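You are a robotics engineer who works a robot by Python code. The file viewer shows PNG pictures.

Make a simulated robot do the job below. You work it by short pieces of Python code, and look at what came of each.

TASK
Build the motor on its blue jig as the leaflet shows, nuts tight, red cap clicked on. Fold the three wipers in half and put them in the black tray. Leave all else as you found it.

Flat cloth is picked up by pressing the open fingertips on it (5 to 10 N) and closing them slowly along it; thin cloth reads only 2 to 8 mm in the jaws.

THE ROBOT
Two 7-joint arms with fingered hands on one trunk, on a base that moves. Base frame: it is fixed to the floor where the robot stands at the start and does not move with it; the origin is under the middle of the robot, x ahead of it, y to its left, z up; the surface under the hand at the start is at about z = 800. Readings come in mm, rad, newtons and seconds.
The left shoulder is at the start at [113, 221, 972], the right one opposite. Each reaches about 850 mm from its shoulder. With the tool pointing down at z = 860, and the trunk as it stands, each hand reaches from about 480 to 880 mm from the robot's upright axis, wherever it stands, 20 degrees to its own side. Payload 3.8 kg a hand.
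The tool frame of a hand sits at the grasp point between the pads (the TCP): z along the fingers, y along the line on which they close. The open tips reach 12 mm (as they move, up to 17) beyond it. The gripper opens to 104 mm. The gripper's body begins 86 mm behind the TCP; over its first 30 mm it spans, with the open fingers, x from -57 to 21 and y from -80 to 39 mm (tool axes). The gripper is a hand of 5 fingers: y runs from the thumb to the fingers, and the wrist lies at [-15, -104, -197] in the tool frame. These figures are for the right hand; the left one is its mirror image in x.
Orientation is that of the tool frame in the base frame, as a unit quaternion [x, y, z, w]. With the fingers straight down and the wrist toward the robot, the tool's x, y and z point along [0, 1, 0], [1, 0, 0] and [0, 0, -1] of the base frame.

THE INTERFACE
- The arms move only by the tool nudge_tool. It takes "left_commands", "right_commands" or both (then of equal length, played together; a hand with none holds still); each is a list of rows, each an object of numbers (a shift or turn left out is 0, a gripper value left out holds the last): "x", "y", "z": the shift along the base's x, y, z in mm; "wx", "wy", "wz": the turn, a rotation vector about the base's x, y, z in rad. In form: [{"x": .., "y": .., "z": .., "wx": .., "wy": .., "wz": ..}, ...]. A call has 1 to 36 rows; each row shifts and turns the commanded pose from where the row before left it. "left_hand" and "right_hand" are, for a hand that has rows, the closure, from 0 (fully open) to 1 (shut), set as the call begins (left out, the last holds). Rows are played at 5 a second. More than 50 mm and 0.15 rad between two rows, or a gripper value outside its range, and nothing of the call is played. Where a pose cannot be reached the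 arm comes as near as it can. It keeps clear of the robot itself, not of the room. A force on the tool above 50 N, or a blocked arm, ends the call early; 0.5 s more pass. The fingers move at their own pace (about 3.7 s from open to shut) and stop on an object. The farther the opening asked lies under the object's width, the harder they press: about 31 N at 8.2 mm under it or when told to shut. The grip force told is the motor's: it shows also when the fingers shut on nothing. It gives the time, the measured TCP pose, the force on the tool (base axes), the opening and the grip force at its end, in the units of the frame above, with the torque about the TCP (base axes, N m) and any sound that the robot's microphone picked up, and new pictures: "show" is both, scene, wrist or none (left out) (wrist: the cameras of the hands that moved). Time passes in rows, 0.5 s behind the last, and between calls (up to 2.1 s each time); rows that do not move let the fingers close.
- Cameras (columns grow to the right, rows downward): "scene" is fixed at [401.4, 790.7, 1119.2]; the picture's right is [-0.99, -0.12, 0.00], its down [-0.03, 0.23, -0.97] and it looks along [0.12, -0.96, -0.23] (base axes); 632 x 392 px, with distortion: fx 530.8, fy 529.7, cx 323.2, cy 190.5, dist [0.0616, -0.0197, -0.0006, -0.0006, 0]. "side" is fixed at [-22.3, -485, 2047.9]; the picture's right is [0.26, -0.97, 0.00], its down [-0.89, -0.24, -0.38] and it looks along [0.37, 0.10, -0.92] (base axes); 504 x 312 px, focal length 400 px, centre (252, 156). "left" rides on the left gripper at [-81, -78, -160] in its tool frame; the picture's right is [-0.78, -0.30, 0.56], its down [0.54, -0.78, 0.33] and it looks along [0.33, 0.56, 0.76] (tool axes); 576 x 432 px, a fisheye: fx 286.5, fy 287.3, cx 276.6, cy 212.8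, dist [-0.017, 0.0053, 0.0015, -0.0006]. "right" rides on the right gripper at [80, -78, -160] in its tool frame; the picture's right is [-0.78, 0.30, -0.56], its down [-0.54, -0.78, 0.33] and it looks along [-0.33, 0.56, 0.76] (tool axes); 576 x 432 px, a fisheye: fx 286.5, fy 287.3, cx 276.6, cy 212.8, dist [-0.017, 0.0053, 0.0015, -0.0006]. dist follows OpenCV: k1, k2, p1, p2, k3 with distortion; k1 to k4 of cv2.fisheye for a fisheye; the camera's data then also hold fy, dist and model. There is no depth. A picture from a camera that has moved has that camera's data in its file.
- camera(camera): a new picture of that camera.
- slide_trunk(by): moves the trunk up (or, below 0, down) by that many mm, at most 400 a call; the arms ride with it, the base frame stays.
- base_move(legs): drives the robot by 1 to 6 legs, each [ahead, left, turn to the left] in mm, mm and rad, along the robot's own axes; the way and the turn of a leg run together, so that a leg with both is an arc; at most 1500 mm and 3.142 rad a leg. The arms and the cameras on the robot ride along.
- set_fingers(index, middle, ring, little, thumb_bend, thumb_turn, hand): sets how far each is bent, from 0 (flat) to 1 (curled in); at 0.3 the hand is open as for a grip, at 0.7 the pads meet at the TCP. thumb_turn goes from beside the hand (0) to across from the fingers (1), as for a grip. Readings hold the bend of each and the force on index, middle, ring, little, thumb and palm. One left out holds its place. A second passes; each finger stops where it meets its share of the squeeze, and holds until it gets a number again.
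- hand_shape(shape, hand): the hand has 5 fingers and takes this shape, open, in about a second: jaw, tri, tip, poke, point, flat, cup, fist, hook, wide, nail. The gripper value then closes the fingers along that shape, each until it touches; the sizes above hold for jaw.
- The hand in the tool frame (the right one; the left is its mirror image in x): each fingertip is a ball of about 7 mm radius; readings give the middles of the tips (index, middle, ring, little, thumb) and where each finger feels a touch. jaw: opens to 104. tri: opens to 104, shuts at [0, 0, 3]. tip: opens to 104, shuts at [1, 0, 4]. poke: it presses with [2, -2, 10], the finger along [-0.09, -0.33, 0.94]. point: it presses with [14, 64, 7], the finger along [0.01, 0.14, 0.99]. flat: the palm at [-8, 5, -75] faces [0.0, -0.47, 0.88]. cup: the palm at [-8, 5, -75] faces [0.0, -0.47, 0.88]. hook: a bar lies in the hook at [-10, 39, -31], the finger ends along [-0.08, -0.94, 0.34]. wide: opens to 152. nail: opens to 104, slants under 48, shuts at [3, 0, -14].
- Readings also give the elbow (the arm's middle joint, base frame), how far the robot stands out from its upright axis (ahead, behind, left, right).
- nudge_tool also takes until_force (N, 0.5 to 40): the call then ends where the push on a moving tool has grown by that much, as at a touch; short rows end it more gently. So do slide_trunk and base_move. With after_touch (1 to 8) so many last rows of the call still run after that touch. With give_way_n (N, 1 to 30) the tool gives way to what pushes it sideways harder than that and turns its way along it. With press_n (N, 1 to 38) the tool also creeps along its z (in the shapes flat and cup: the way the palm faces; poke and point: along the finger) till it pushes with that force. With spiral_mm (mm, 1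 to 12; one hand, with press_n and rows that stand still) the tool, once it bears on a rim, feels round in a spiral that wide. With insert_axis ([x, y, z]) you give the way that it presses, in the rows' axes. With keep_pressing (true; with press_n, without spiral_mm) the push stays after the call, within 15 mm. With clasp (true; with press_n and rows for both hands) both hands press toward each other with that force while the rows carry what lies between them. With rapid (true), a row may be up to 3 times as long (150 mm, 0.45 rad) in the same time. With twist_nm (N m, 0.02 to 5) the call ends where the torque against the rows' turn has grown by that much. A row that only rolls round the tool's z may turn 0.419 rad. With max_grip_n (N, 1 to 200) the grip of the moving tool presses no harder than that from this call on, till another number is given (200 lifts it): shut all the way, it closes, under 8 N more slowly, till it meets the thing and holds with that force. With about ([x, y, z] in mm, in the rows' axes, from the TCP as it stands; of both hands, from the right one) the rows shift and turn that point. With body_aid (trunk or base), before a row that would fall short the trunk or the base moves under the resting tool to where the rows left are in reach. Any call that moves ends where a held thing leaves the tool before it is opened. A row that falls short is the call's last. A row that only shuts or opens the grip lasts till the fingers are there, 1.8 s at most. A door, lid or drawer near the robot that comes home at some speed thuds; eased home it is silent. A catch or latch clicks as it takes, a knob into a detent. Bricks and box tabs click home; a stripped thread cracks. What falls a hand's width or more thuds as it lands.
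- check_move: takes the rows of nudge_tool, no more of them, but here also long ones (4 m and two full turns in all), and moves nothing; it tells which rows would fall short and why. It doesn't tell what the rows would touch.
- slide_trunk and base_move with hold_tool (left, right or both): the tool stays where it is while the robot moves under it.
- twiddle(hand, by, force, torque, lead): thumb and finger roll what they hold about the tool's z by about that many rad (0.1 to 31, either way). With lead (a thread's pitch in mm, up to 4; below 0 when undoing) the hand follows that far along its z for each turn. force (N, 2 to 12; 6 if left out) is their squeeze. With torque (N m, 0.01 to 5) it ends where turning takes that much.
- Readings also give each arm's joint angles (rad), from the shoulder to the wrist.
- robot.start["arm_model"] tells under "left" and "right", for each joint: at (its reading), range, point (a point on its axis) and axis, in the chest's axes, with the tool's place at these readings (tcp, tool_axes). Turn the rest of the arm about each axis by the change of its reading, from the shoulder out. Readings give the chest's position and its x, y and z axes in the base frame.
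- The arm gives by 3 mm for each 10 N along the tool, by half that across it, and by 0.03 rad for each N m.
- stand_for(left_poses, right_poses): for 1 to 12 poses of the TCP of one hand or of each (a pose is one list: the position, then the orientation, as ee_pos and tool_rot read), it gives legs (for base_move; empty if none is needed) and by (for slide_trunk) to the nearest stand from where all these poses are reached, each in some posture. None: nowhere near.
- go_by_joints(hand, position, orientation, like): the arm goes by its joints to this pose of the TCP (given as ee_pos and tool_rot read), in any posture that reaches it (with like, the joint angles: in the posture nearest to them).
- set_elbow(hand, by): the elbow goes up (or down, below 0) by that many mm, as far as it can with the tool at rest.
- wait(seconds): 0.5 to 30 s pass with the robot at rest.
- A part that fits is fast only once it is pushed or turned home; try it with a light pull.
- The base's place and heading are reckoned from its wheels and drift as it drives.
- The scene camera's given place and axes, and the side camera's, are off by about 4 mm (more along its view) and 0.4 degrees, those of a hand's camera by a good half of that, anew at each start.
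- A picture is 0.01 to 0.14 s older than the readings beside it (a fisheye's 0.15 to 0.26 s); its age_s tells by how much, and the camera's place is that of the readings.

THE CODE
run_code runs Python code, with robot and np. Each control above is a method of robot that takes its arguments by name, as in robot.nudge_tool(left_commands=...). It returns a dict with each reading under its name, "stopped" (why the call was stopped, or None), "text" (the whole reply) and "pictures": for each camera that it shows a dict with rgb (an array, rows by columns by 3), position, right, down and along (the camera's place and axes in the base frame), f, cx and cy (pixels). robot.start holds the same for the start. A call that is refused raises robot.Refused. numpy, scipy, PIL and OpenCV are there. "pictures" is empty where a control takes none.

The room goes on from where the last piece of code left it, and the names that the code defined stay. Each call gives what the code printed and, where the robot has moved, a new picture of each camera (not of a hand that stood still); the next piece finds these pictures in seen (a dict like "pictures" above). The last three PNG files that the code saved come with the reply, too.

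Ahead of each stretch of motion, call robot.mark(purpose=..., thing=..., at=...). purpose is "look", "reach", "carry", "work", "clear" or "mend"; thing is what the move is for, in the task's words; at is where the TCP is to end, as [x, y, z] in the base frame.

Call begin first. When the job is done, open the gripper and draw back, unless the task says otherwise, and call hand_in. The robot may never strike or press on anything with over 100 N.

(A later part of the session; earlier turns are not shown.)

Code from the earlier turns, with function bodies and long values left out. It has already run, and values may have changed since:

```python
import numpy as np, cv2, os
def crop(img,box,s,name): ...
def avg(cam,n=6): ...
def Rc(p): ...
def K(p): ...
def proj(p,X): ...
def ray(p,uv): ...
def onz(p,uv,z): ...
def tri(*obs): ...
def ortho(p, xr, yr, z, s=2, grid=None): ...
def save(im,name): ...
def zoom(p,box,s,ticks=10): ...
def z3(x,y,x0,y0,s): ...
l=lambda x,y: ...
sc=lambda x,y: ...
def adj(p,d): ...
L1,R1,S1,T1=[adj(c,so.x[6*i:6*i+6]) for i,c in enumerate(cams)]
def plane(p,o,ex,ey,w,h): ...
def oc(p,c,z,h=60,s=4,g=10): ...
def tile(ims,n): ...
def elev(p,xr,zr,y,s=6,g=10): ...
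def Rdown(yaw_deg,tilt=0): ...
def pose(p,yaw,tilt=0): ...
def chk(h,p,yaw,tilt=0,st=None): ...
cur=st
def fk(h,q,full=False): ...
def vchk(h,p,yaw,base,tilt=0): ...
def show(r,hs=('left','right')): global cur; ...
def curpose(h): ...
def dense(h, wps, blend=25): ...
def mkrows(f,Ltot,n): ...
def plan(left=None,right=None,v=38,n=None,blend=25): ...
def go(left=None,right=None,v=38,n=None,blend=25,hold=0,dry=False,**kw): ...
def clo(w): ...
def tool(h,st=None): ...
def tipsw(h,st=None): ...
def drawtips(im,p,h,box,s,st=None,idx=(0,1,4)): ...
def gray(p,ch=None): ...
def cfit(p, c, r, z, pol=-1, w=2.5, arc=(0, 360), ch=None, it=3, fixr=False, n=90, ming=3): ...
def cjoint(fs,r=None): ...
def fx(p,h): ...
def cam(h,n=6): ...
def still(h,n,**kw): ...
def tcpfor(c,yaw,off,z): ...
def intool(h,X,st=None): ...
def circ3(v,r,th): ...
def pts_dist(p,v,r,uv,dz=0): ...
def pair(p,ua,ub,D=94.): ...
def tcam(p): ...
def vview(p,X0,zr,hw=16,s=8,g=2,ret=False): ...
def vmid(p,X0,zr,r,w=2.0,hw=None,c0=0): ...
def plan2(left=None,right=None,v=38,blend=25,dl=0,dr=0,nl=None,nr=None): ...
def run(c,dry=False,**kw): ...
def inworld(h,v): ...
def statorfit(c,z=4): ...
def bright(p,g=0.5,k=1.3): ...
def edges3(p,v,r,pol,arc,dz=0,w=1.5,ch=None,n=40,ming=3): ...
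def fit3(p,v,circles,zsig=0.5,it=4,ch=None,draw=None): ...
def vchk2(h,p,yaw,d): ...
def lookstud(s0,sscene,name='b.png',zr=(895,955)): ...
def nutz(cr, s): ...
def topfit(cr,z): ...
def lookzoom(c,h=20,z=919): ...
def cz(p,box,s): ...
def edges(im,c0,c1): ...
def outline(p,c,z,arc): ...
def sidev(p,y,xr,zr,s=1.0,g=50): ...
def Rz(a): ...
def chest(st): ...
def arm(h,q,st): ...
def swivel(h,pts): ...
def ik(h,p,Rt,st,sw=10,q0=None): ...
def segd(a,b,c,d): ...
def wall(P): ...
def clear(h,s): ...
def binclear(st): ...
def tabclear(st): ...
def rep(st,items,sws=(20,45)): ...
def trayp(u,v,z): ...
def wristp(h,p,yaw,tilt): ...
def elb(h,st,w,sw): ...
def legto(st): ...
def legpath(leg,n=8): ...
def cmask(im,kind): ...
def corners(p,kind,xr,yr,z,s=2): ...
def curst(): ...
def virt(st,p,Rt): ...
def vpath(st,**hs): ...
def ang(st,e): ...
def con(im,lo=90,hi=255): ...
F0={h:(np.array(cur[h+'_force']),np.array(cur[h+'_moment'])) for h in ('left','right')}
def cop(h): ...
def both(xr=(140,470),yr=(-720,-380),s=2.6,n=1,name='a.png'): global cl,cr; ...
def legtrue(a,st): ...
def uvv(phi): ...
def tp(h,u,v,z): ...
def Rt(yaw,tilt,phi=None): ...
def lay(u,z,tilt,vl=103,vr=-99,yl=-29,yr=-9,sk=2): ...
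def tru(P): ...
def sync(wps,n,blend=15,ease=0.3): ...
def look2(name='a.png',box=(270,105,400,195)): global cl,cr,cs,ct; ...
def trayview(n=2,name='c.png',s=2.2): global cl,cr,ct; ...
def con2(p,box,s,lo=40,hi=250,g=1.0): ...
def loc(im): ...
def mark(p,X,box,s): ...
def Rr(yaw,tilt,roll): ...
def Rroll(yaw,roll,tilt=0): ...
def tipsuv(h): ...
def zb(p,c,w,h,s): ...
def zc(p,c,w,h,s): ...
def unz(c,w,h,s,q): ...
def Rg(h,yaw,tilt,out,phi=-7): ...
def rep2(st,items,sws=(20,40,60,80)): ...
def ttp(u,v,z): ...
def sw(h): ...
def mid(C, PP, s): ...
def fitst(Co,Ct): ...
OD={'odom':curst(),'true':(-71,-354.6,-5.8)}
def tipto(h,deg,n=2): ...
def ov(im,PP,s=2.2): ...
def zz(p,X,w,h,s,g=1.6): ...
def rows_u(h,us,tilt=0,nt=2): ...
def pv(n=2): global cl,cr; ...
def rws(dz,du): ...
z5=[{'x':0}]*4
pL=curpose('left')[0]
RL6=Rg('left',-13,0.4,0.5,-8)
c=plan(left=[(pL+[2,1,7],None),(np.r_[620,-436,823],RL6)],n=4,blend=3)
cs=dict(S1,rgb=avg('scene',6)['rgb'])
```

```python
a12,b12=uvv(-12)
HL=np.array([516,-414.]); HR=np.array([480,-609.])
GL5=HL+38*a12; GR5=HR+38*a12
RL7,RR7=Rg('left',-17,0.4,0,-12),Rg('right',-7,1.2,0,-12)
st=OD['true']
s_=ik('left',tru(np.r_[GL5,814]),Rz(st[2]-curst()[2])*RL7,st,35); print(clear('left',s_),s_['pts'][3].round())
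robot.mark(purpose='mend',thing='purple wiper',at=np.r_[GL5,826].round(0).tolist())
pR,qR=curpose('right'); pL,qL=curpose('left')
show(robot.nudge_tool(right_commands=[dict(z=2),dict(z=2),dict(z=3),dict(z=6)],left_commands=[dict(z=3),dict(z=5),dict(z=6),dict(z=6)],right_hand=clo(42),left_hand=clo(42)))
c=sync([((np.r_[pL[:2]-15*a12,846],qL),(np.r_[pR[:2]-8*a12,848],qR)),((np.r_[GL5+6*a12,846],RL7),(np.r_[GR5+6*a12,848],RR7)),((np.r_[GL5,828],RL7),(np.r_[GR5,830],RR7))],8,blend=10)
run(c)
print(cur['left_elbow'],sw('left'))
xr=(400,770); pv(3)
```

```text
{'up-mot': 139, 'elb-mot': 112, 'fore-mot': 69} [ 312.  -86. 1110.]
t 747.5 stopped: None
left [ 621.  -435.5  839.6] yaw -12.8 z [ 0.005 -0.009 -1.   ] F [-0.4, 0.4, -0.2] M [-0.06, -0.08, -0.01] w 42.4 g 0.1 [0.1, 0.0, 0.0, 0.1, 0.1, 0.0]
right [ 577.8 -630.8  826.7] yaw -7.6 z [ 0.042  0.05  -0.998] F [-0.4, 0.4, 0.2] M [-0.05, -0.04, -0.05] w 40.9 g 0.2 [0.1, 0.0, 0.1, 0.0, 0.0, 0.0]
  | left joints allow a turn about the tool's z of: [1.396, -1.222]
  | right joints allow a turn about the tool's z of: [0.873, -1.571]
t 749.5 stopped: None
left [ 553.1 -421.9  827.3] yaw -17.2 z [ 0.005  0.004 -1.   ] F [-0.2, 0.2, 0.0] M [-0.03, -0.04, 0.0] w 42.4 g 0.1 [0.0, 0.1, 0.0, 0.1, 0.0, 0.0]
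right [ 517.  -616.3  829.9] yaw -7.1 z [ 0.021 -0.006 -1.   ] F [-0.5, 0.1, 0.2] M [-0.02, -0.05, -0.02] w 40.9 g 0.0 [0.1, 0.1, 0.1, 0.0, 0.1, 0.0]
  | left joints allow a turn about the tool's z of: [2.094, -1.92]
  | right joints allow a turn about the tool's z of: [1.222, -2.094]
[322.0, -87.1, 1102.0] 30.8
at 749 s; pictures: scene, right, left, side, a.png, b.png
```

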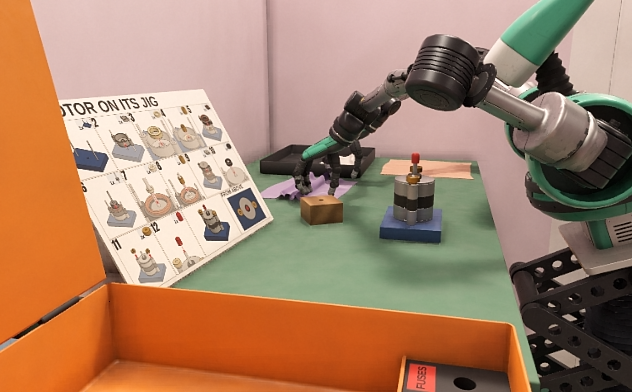

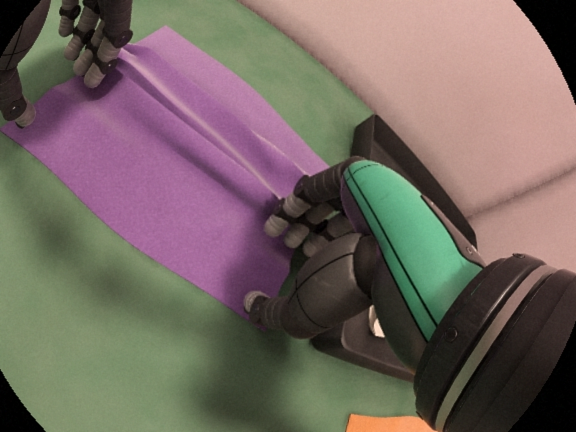

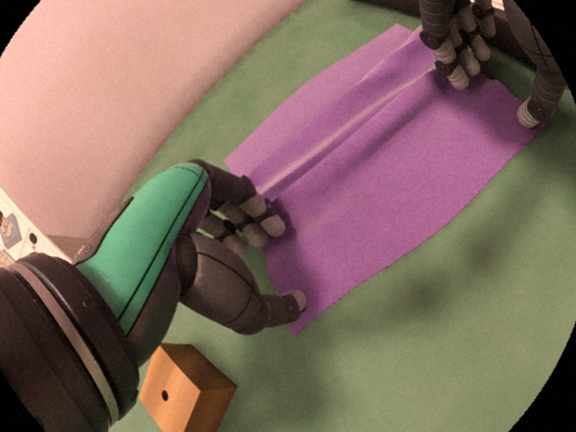

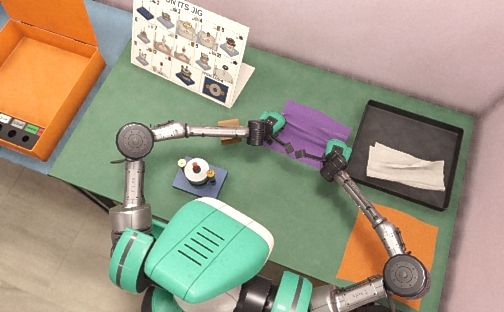

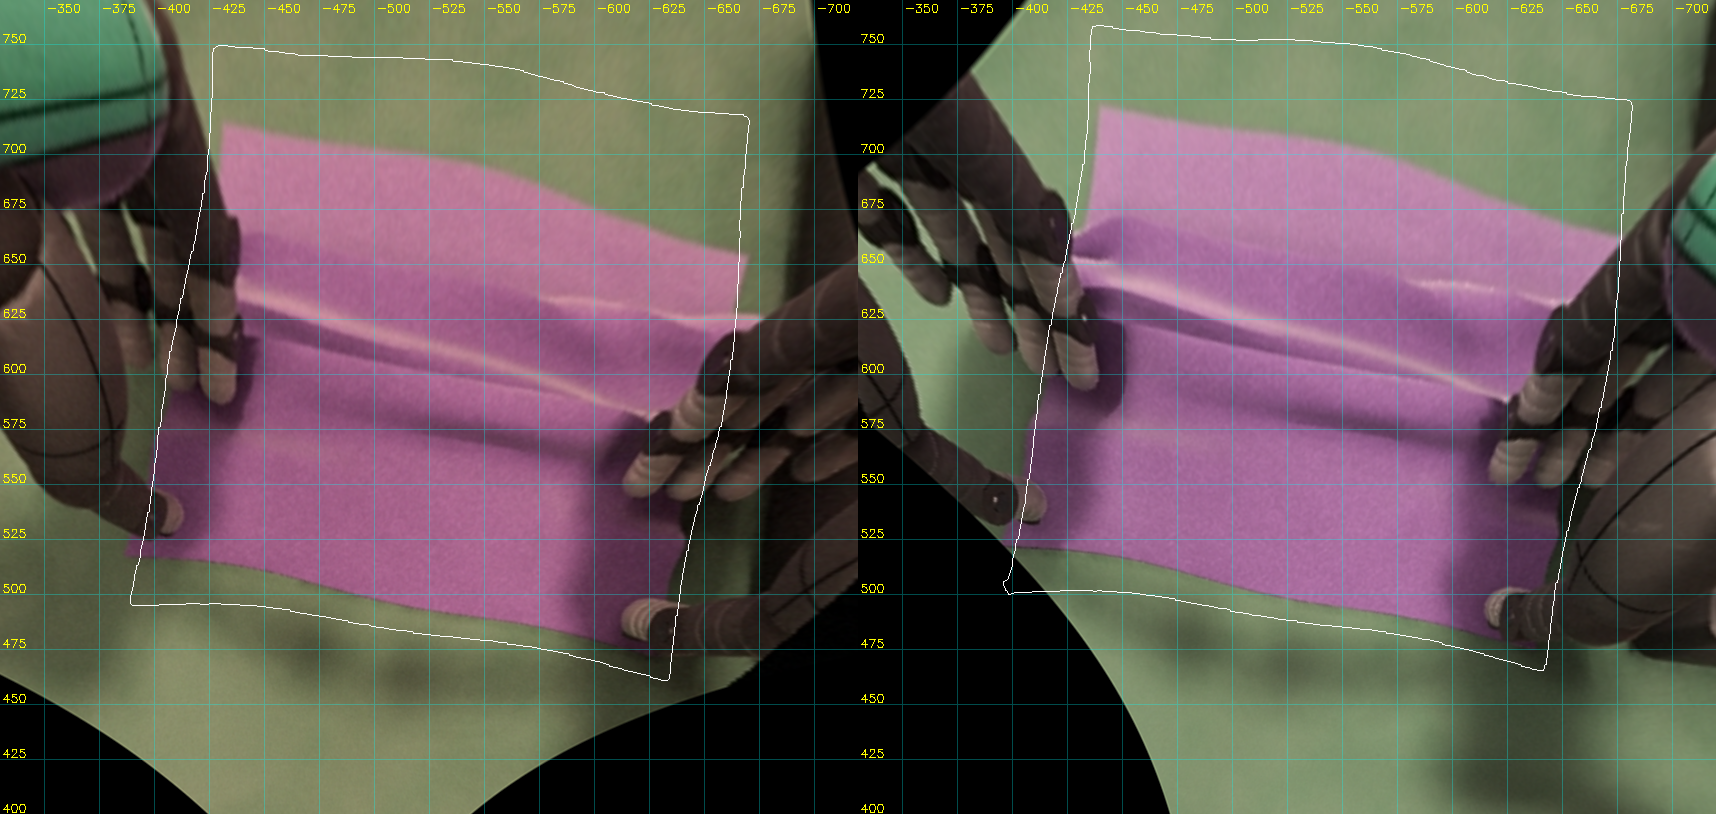

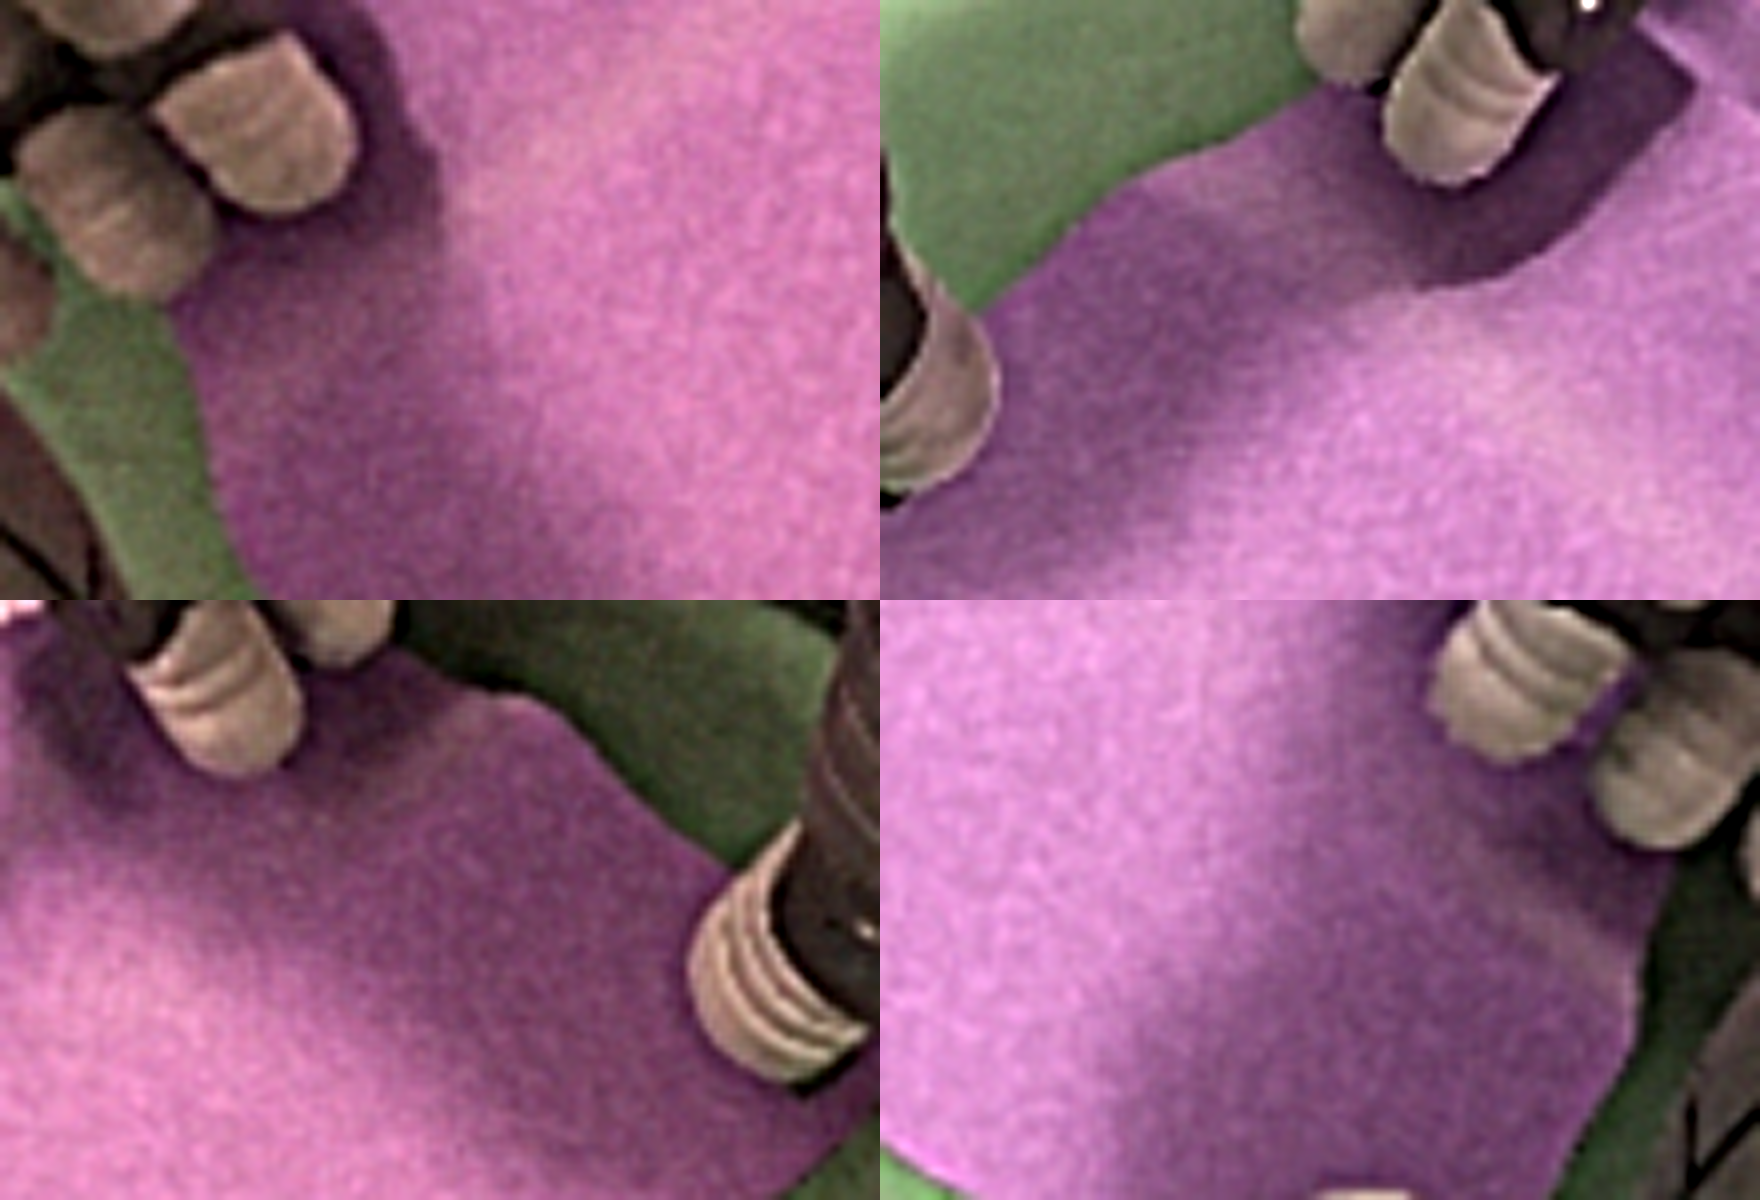

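```python
robot.mark(purpose='work',thing='purple wiper',at=np.r_[GL5+3*a12,814].round(0).tolist())
def rws(dz,du,a=a12): return [dict(x=u*a[0],y=u*a[1],z=z) for z,u in zip(dz,du)]
for h in('left','right'): F0[h]=(np.array(cur[h+'_force']),np.array(cur[h+'_moment']))
show(robot.nudge_tool(left_commands=rws([-5,-4,-1.5],[2,1,0]),right_commands=rws([-5,-4.5,-1.5],[2,1.5,0])))
z5=[{'x':0}]*5
show(robot.nudge_tool(left_commands=z5,right_commands=z5,press_n=7))
for h in('left','right'): print(h,cop(h),tipsw(h)[[0,1,4]].round(1).tolist())
```

```text
t 751.0 stopped: None
left [ 555.2 -422.8  817.7] yaw -17.2 z [ 0.005  0.004 -1.   ] F [0.0, 0.5, -0.2] M [-0.1, -0.02, -0.04] w 42.4 g 0.0 [0.0, 0.0, 0.0, 0.1, 0.1, 0.0]
right [ 521.3 -617.3  818.8] yaw -7.1 z [ 0.021 -0.006 -1.   ] F [-0.6, 0.2, 0.2] M [-0.03, -0.08, -0.03] w 40.9 g 0.1 [0.0, 0.1, 0.0, 0.0, 0.0, 0.1]
  | left joints allow a turn about the tool's z of: [2.094, -1.92]
  | right joints allow a turn about the tool's z of: [1.222, -2.094]
t 752.3 stopped: None
left [ 555.3 -423.   814.2] yaw -17.1 z [ 0.003  0.002 -1.   ] F [-0.2, 0.0, 7.0] M [0.01, 0.13, 0.0] w 42.7 g 0.1 [0.0, 0.0, 0.0, 0.1, 0.1, 0.0]
right [ 520.6 -616.7  815.5] yaw -7.1 z [ 0.021 -0.006 -1.   ] F [0.4, -0.2, 8.7] M [0.03, 0.21, -0.01] w 40.1 g 0.2 [0.0, 0.0, 0.0, 0.0, 0.0, 0.1]
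  | left_mean force: [-0.19, 0.16, 4.2]
  | right_mean force: [-0.08, 0.02, 4.58]
  | left joints allow a turn about the tool's z of: [2.094, -1.92]
  | right joints allow a turn about the tool's z of: [1.222, -2.094]
left (array([ -1.7, -24.9]), array([ 0. , -0.2,  7. ])) [[580.3, -436.4, 810.4], [585.9, -420.6, 810.3], [528.8, -414.4, 811.0]]
right (array([  2. , -31.1]), array([ 0.9, -0.3,  8.5])) [[549.0, -614.7, 811.8], [547.3, -631.7, 811.7], [493.1, -613.3, 812.3]]
at 752 s; pictures: scene, right, left, side
```

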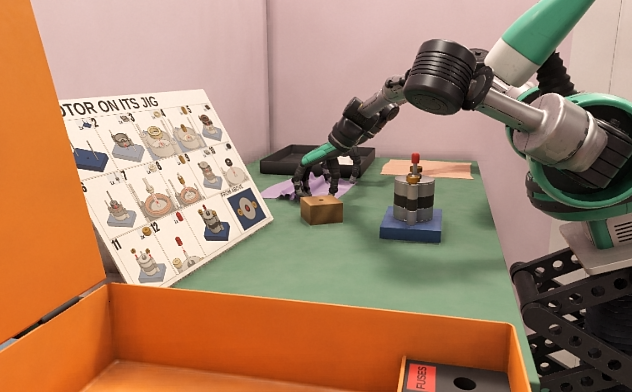

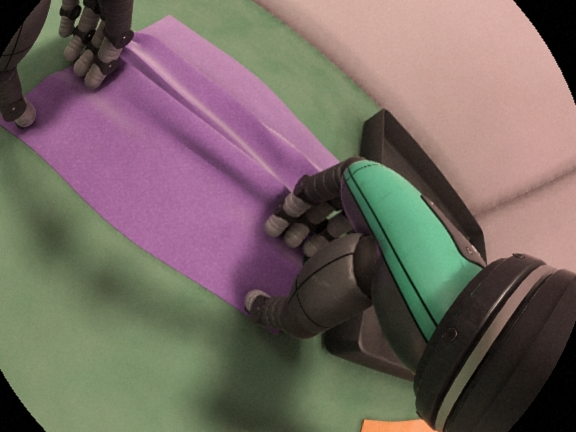

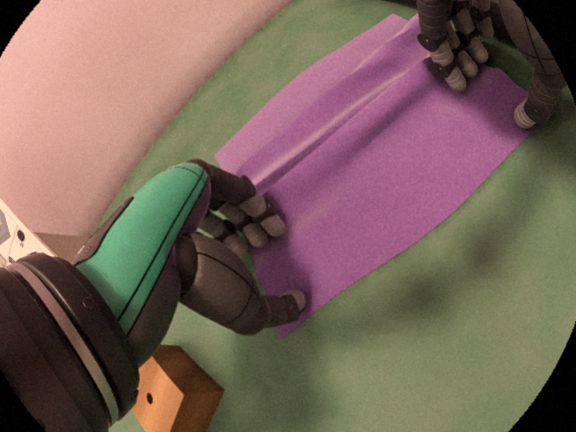

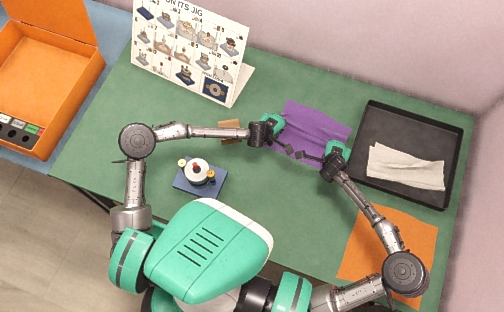

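```python
show(robot.nudge_tool(left_commands=tipto('left',1.1,1)+[{'x':0}]*2,right_commands=tipto('right',1.5,1)+[{'x':0}]*2,press_n=7))
for h in('left','right'): print(h,cop(h),tipsw(h)[[0,1,4]].round(1).tolist())
ok=all(-12<cop(h)[0][1]<26 for h in('left','right'))
if ok:
    z5=[{'x':0}]*4
    show(robot.nudge_tool(left_commands=z5,right_commands=z5,left_hand=clo(18),right_hand=clo(18),press_n=6,max_grip_n=12))
    for h in('left','right'): print(h,cop(h),tipsw(h)[[0,1,4]].round(1).tolist())
    pv(2)
```

```text
t 753.1 stopped: None
left [ 555.6 -423.   814. ] yaw -17.1 z [-0.008  0.004 -1.   ] F [0.3, -0.5, 6.4] M [-0.06, -0.04, -0.04] w 42.7 g 0.1 [0.0, 0.0, 0.0, 0.0, 0.0, 0.0]
right [ 521.3 -616.1  815.1] yaw -7.0 z [-0.    -0.003 -1.   ] F [-1.5, 0.9, 6.2] M [-0.05, -0.28, -0.01] w 42.8 g 0.2 [0.1, 0.1, 0.0, 0.1, 0.0, 0.1]
  | left_mean force: [0.85, 0.26, 6.77]
  | right_mean force: [-0.23, 0.37, 5.66]
  | left joints allow a turn about the tool's z of: [2.094, -1.92]
  | right joints allow a turn about the tool's z of: [1.222, -2.094]
left (array([-4.5,  1.4]), array([ 0.5, -0.7,  6.4])) [[580.5, -436.4, 809.9], [586.1, -420.6, 809.8], [529.0, -414.4, 811.1]]
right (array([-0.3, 38.7]), array([-1. ,  0.8,  6. ])) [[549.0, -613.6, 810.9], [547.8, -630.4, 811.8], [490.4, -611.9, 811.9]]
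at 753 s; pictures: scene, side
```

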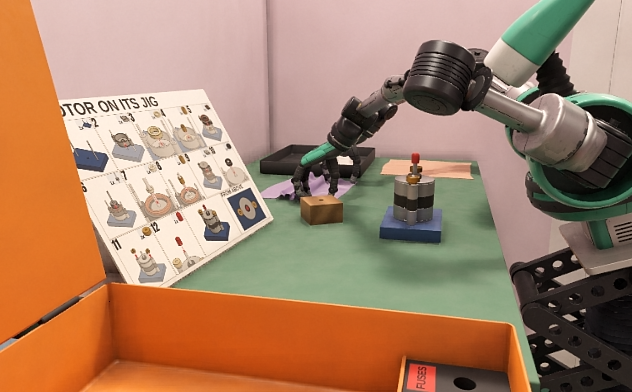

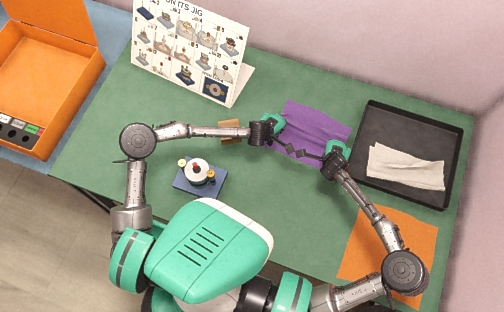

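```python
show(robot.nudge_tool(left_commands=[{'x':0}]*2,right_commands=tipto('right',-0.75,1)+[{'x':0}],press_n=7))
for h in('left','right'): print(h,cop(h),tipsw(h)[[0,1,4]].round(1).tolist())
ok=all(-24<cop(h)[0][1]<24 for h in('left','right'))
if ok:
    z5=[{'x':0}]*4
    show(robot.nudge_tool(left_commands=z5,right_commands=z5,left_hand=clo(18),right_hand=clo(18),press_n=6,max_grip_n=12))
    for h in('left','right'): print(h,cop(h),tipsw(h)[[0,1,4]].round(1).tolist())
    pv(2)
```

```text
t 754.1 stopped: None
left [ 555.6 -423.4  814.6] yaw -17.2 z [-0.007  0.002 -1.   ] F [0.9, -0.8, 6.9] M [-0.02, -0.1, -0.11] w 39.2 g 0.1 [0.0, 0.1, 0.1, 0.0, 0.1, 0.0]
right [ 520.3 -616.3  815.3] yaw -6.8 z [ 0.01  -0.002 -1.   ] F [-1.3, 1.0, 7.8] M [-0.02, 0.04, -0.05] w 42.2 g 0.1 [0.0, 0.1, 0.0, 0.0, 0.1, 0.1]
  | left joints allow a turn about the tool's z of: [2.094, -1.92]
  | right joints allow a turn about the tool's z of: [1.222, -2.094]
left (array([4. , 7.9]), array([ 1.1, -1. ,  6.9])) [[580.5, -436.9, 810.6], [586.1, -421.0, 810.4], [529.1, -414.7, 811.7]]
right (array([ -1.4, -11.8]), array([-0.8,  0.9,  7.6])) [[548.3, -613.9, 811.9], [546.2, -630.5, 811.8], [490.5, -612.3, 811.7]]
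t 755.5 stopped: stopped in row 3 (left hand): the held thing left the tool; the commanded pose is now the measured one
left [ 556.7 -423.   813.8] yaw -17.1 z [-0.005  0.004 -1.   ] F [0.1, 0.3, 0.7] M [-0.06, -0.11, -0.01] w 15.8 g 11.6 [0.0, 0.0, 0.0, 0.0, 0.0, 0.0]
right [ 521.4 -617.7  814.9] yaw -6.6 z [ 0.01  -0.005 -1.   ] F [-0.4, -0.1, 1.1] M [0.01, -0.04, -0.01] w 17.6 g 12.4 [0.1, 0.0, 0.1, 0.0, 0.1, 0.0]
  | left_mean force: [1.94, -0.41, 2.87]
  | right_mean force: [0.05, 0.21, 3.75]
  | left joints allow a turn about the tool's z of: [2.094, -1.92]
  | right joints allow a turn about the tool's z of: [1.222, -2.094]
  | stopped in row 3 (left hand): the held thing left the tool; the commanded pose is now the measured one
left (array([-11.6, 108.2]), array([0.3, 0.1, 0.7])) [[565.3, -432.0, 810.9], [576.3, -416.9, 810.6], [548.2, -421.0, 813.2]]
right (array([ 31.8, -14.9]), array([ 0.1, -0.2,  0.9])) [[532.7, -613.4, 812.7], [534.0, -630.6, 811.8], [517.3, -615.6, 815.4]]
at 756 s; pictures: scene, right, left, side, a.png, b.png
```

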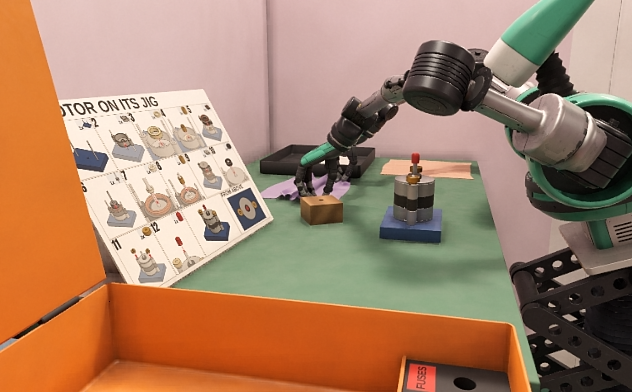

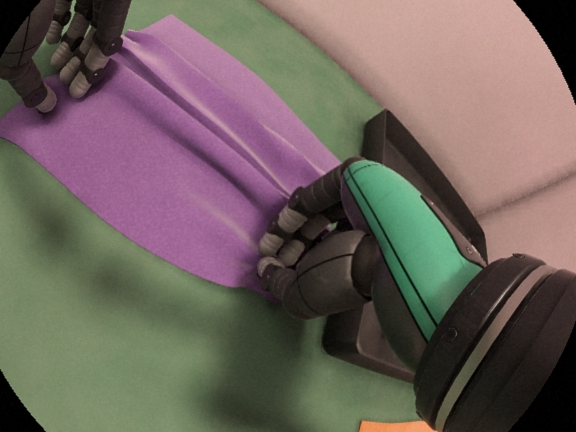

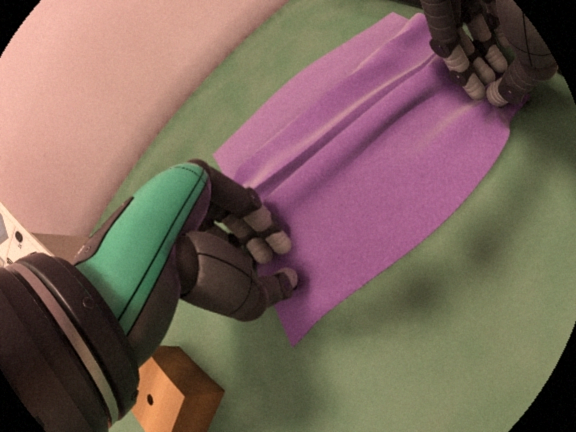

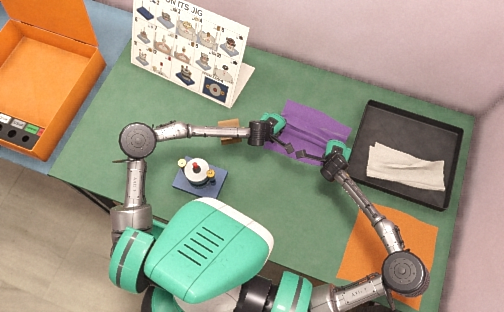

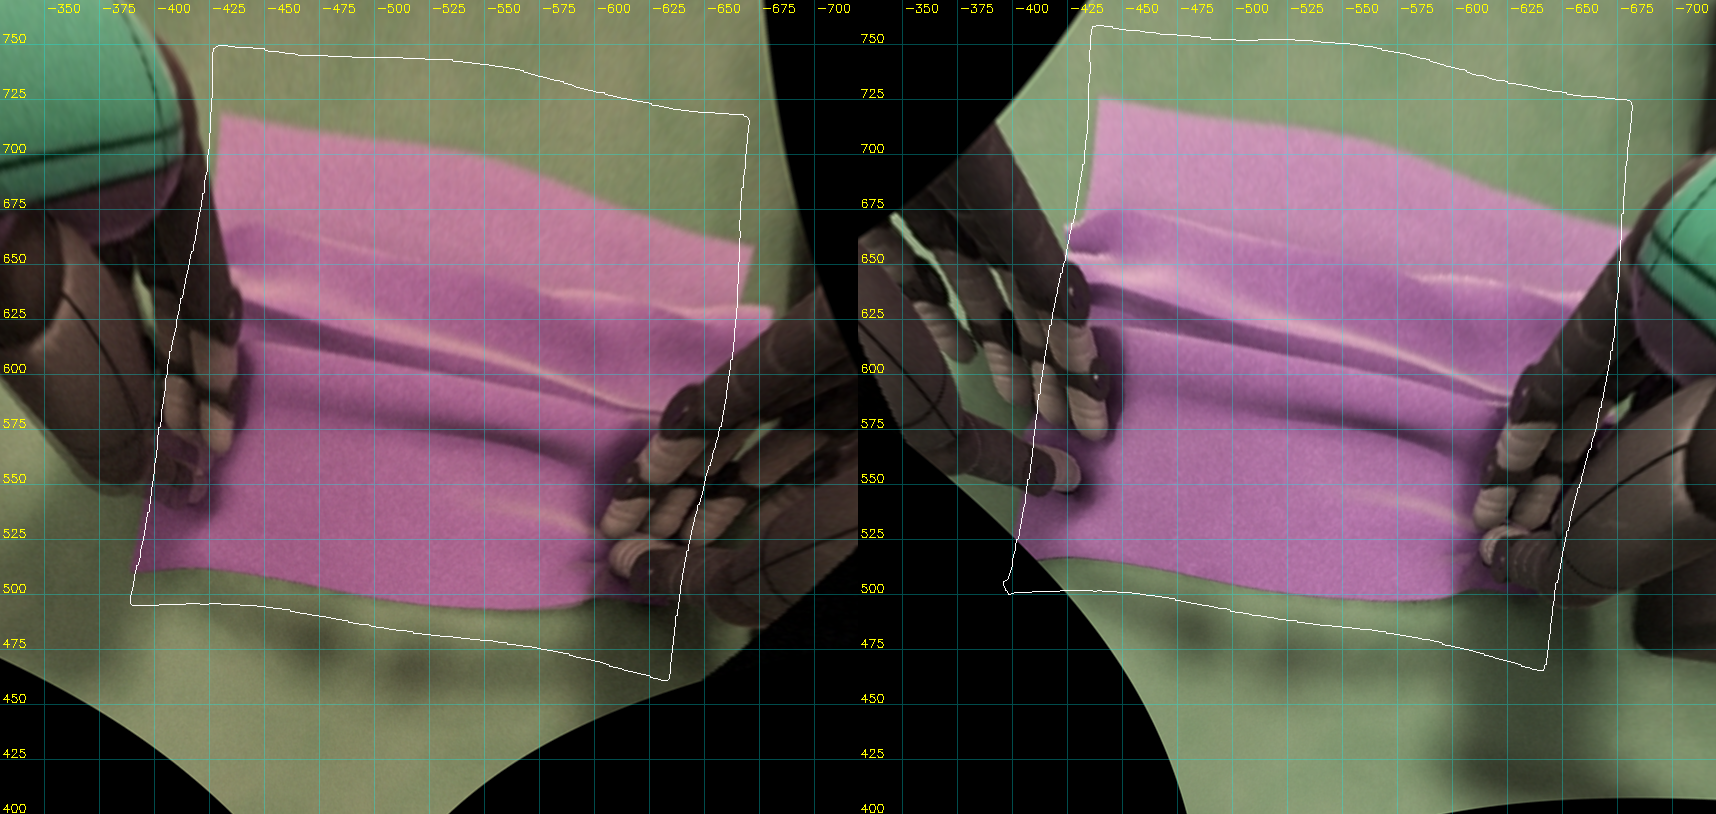

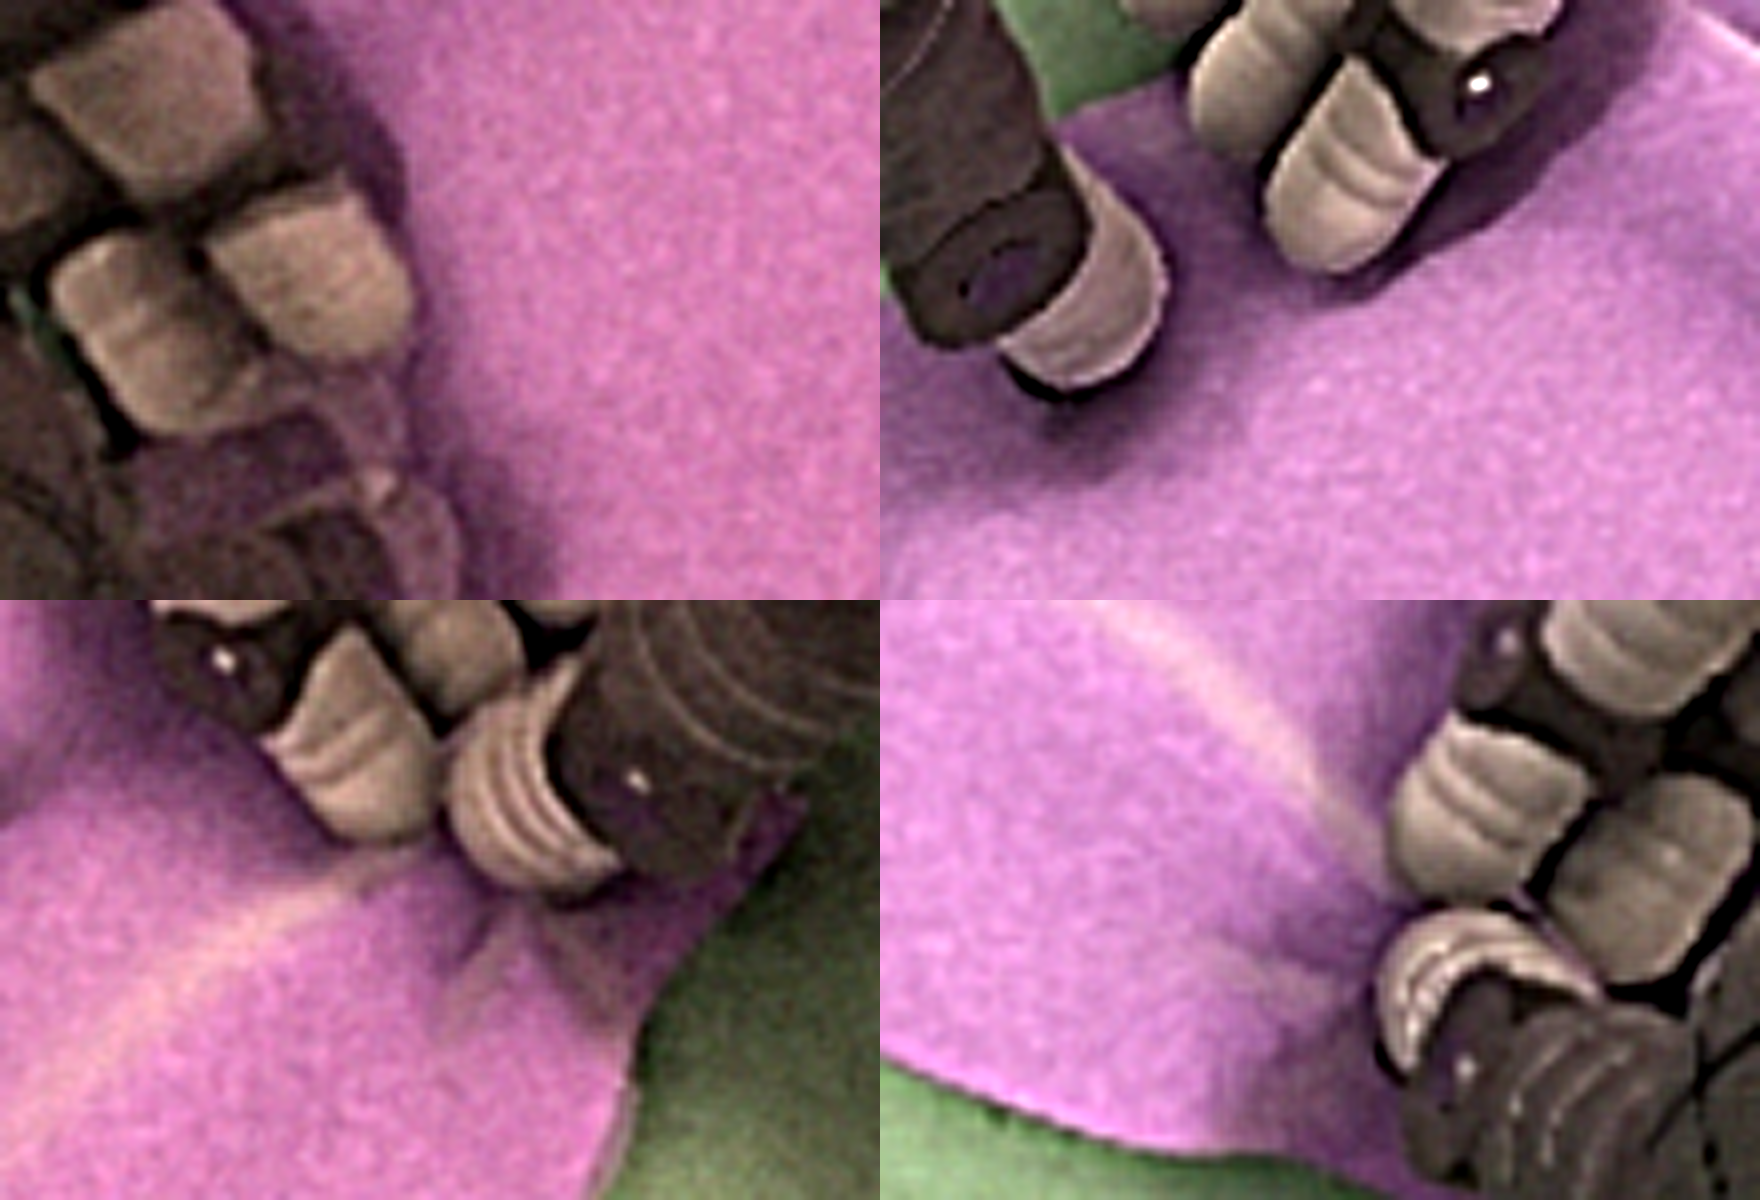

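```python
robot.mark(purpose='mend',thing='purple wiper',at=[550,-421,814])
show(robot.nudge_tool(left_commands=rws([2,2.5,0,0,0,0],[0,0,-2,-3,-2,0]),right_commands=rws([1.5,1,0,0,0,0],[0,0,0,1,1,0]),left_hand=clo(52),right_hand=clo(36),max_grip_n=7.5))
for h in('left','right'): print(h,tipsw(h)[[0,1,4]].round(1).tolist())
pv(3)
```

```text
t 757.7 stopped: None
left [ 550.6 -421.3  816.8] yaw -17.1 z [-0.008  0.004 -1.   ] F [-0.1, 0.2, -0.3] M [-0.05, -0.04, -0.01] w 53.4 g 0.0 [0.1, 0.0, 0.0, 0.0, 0.0, 0.1]
right [ 523.7 -617.8  816.4] yaw -6.6 z [ 0.01  -0.005 -1.   ] F [-0.7, 0.1, 0.3] M [-0.02, -0.07, -0.03] w 35.0 g 0.0 [0.0, 0.1, 0.0, 0.0, 0.0, 0.0]
  | left joints allow a turn about the tool's z of: [2.094, -1.92]
  | right joints allow a turn about the tool's z of: [1.222, -2.094]
left [[581.7, -437.0, 812.0], [585.4, -420.1, 812.6], [518.7, -411.1, 814.7]]
right [[549.3, -614.9, 812.8], [546.9, -631.2, 812.3], [498.0, -614.7, 812.8]]
at 758 s; pictures: scene, right, left, side, a.png, b.png
```

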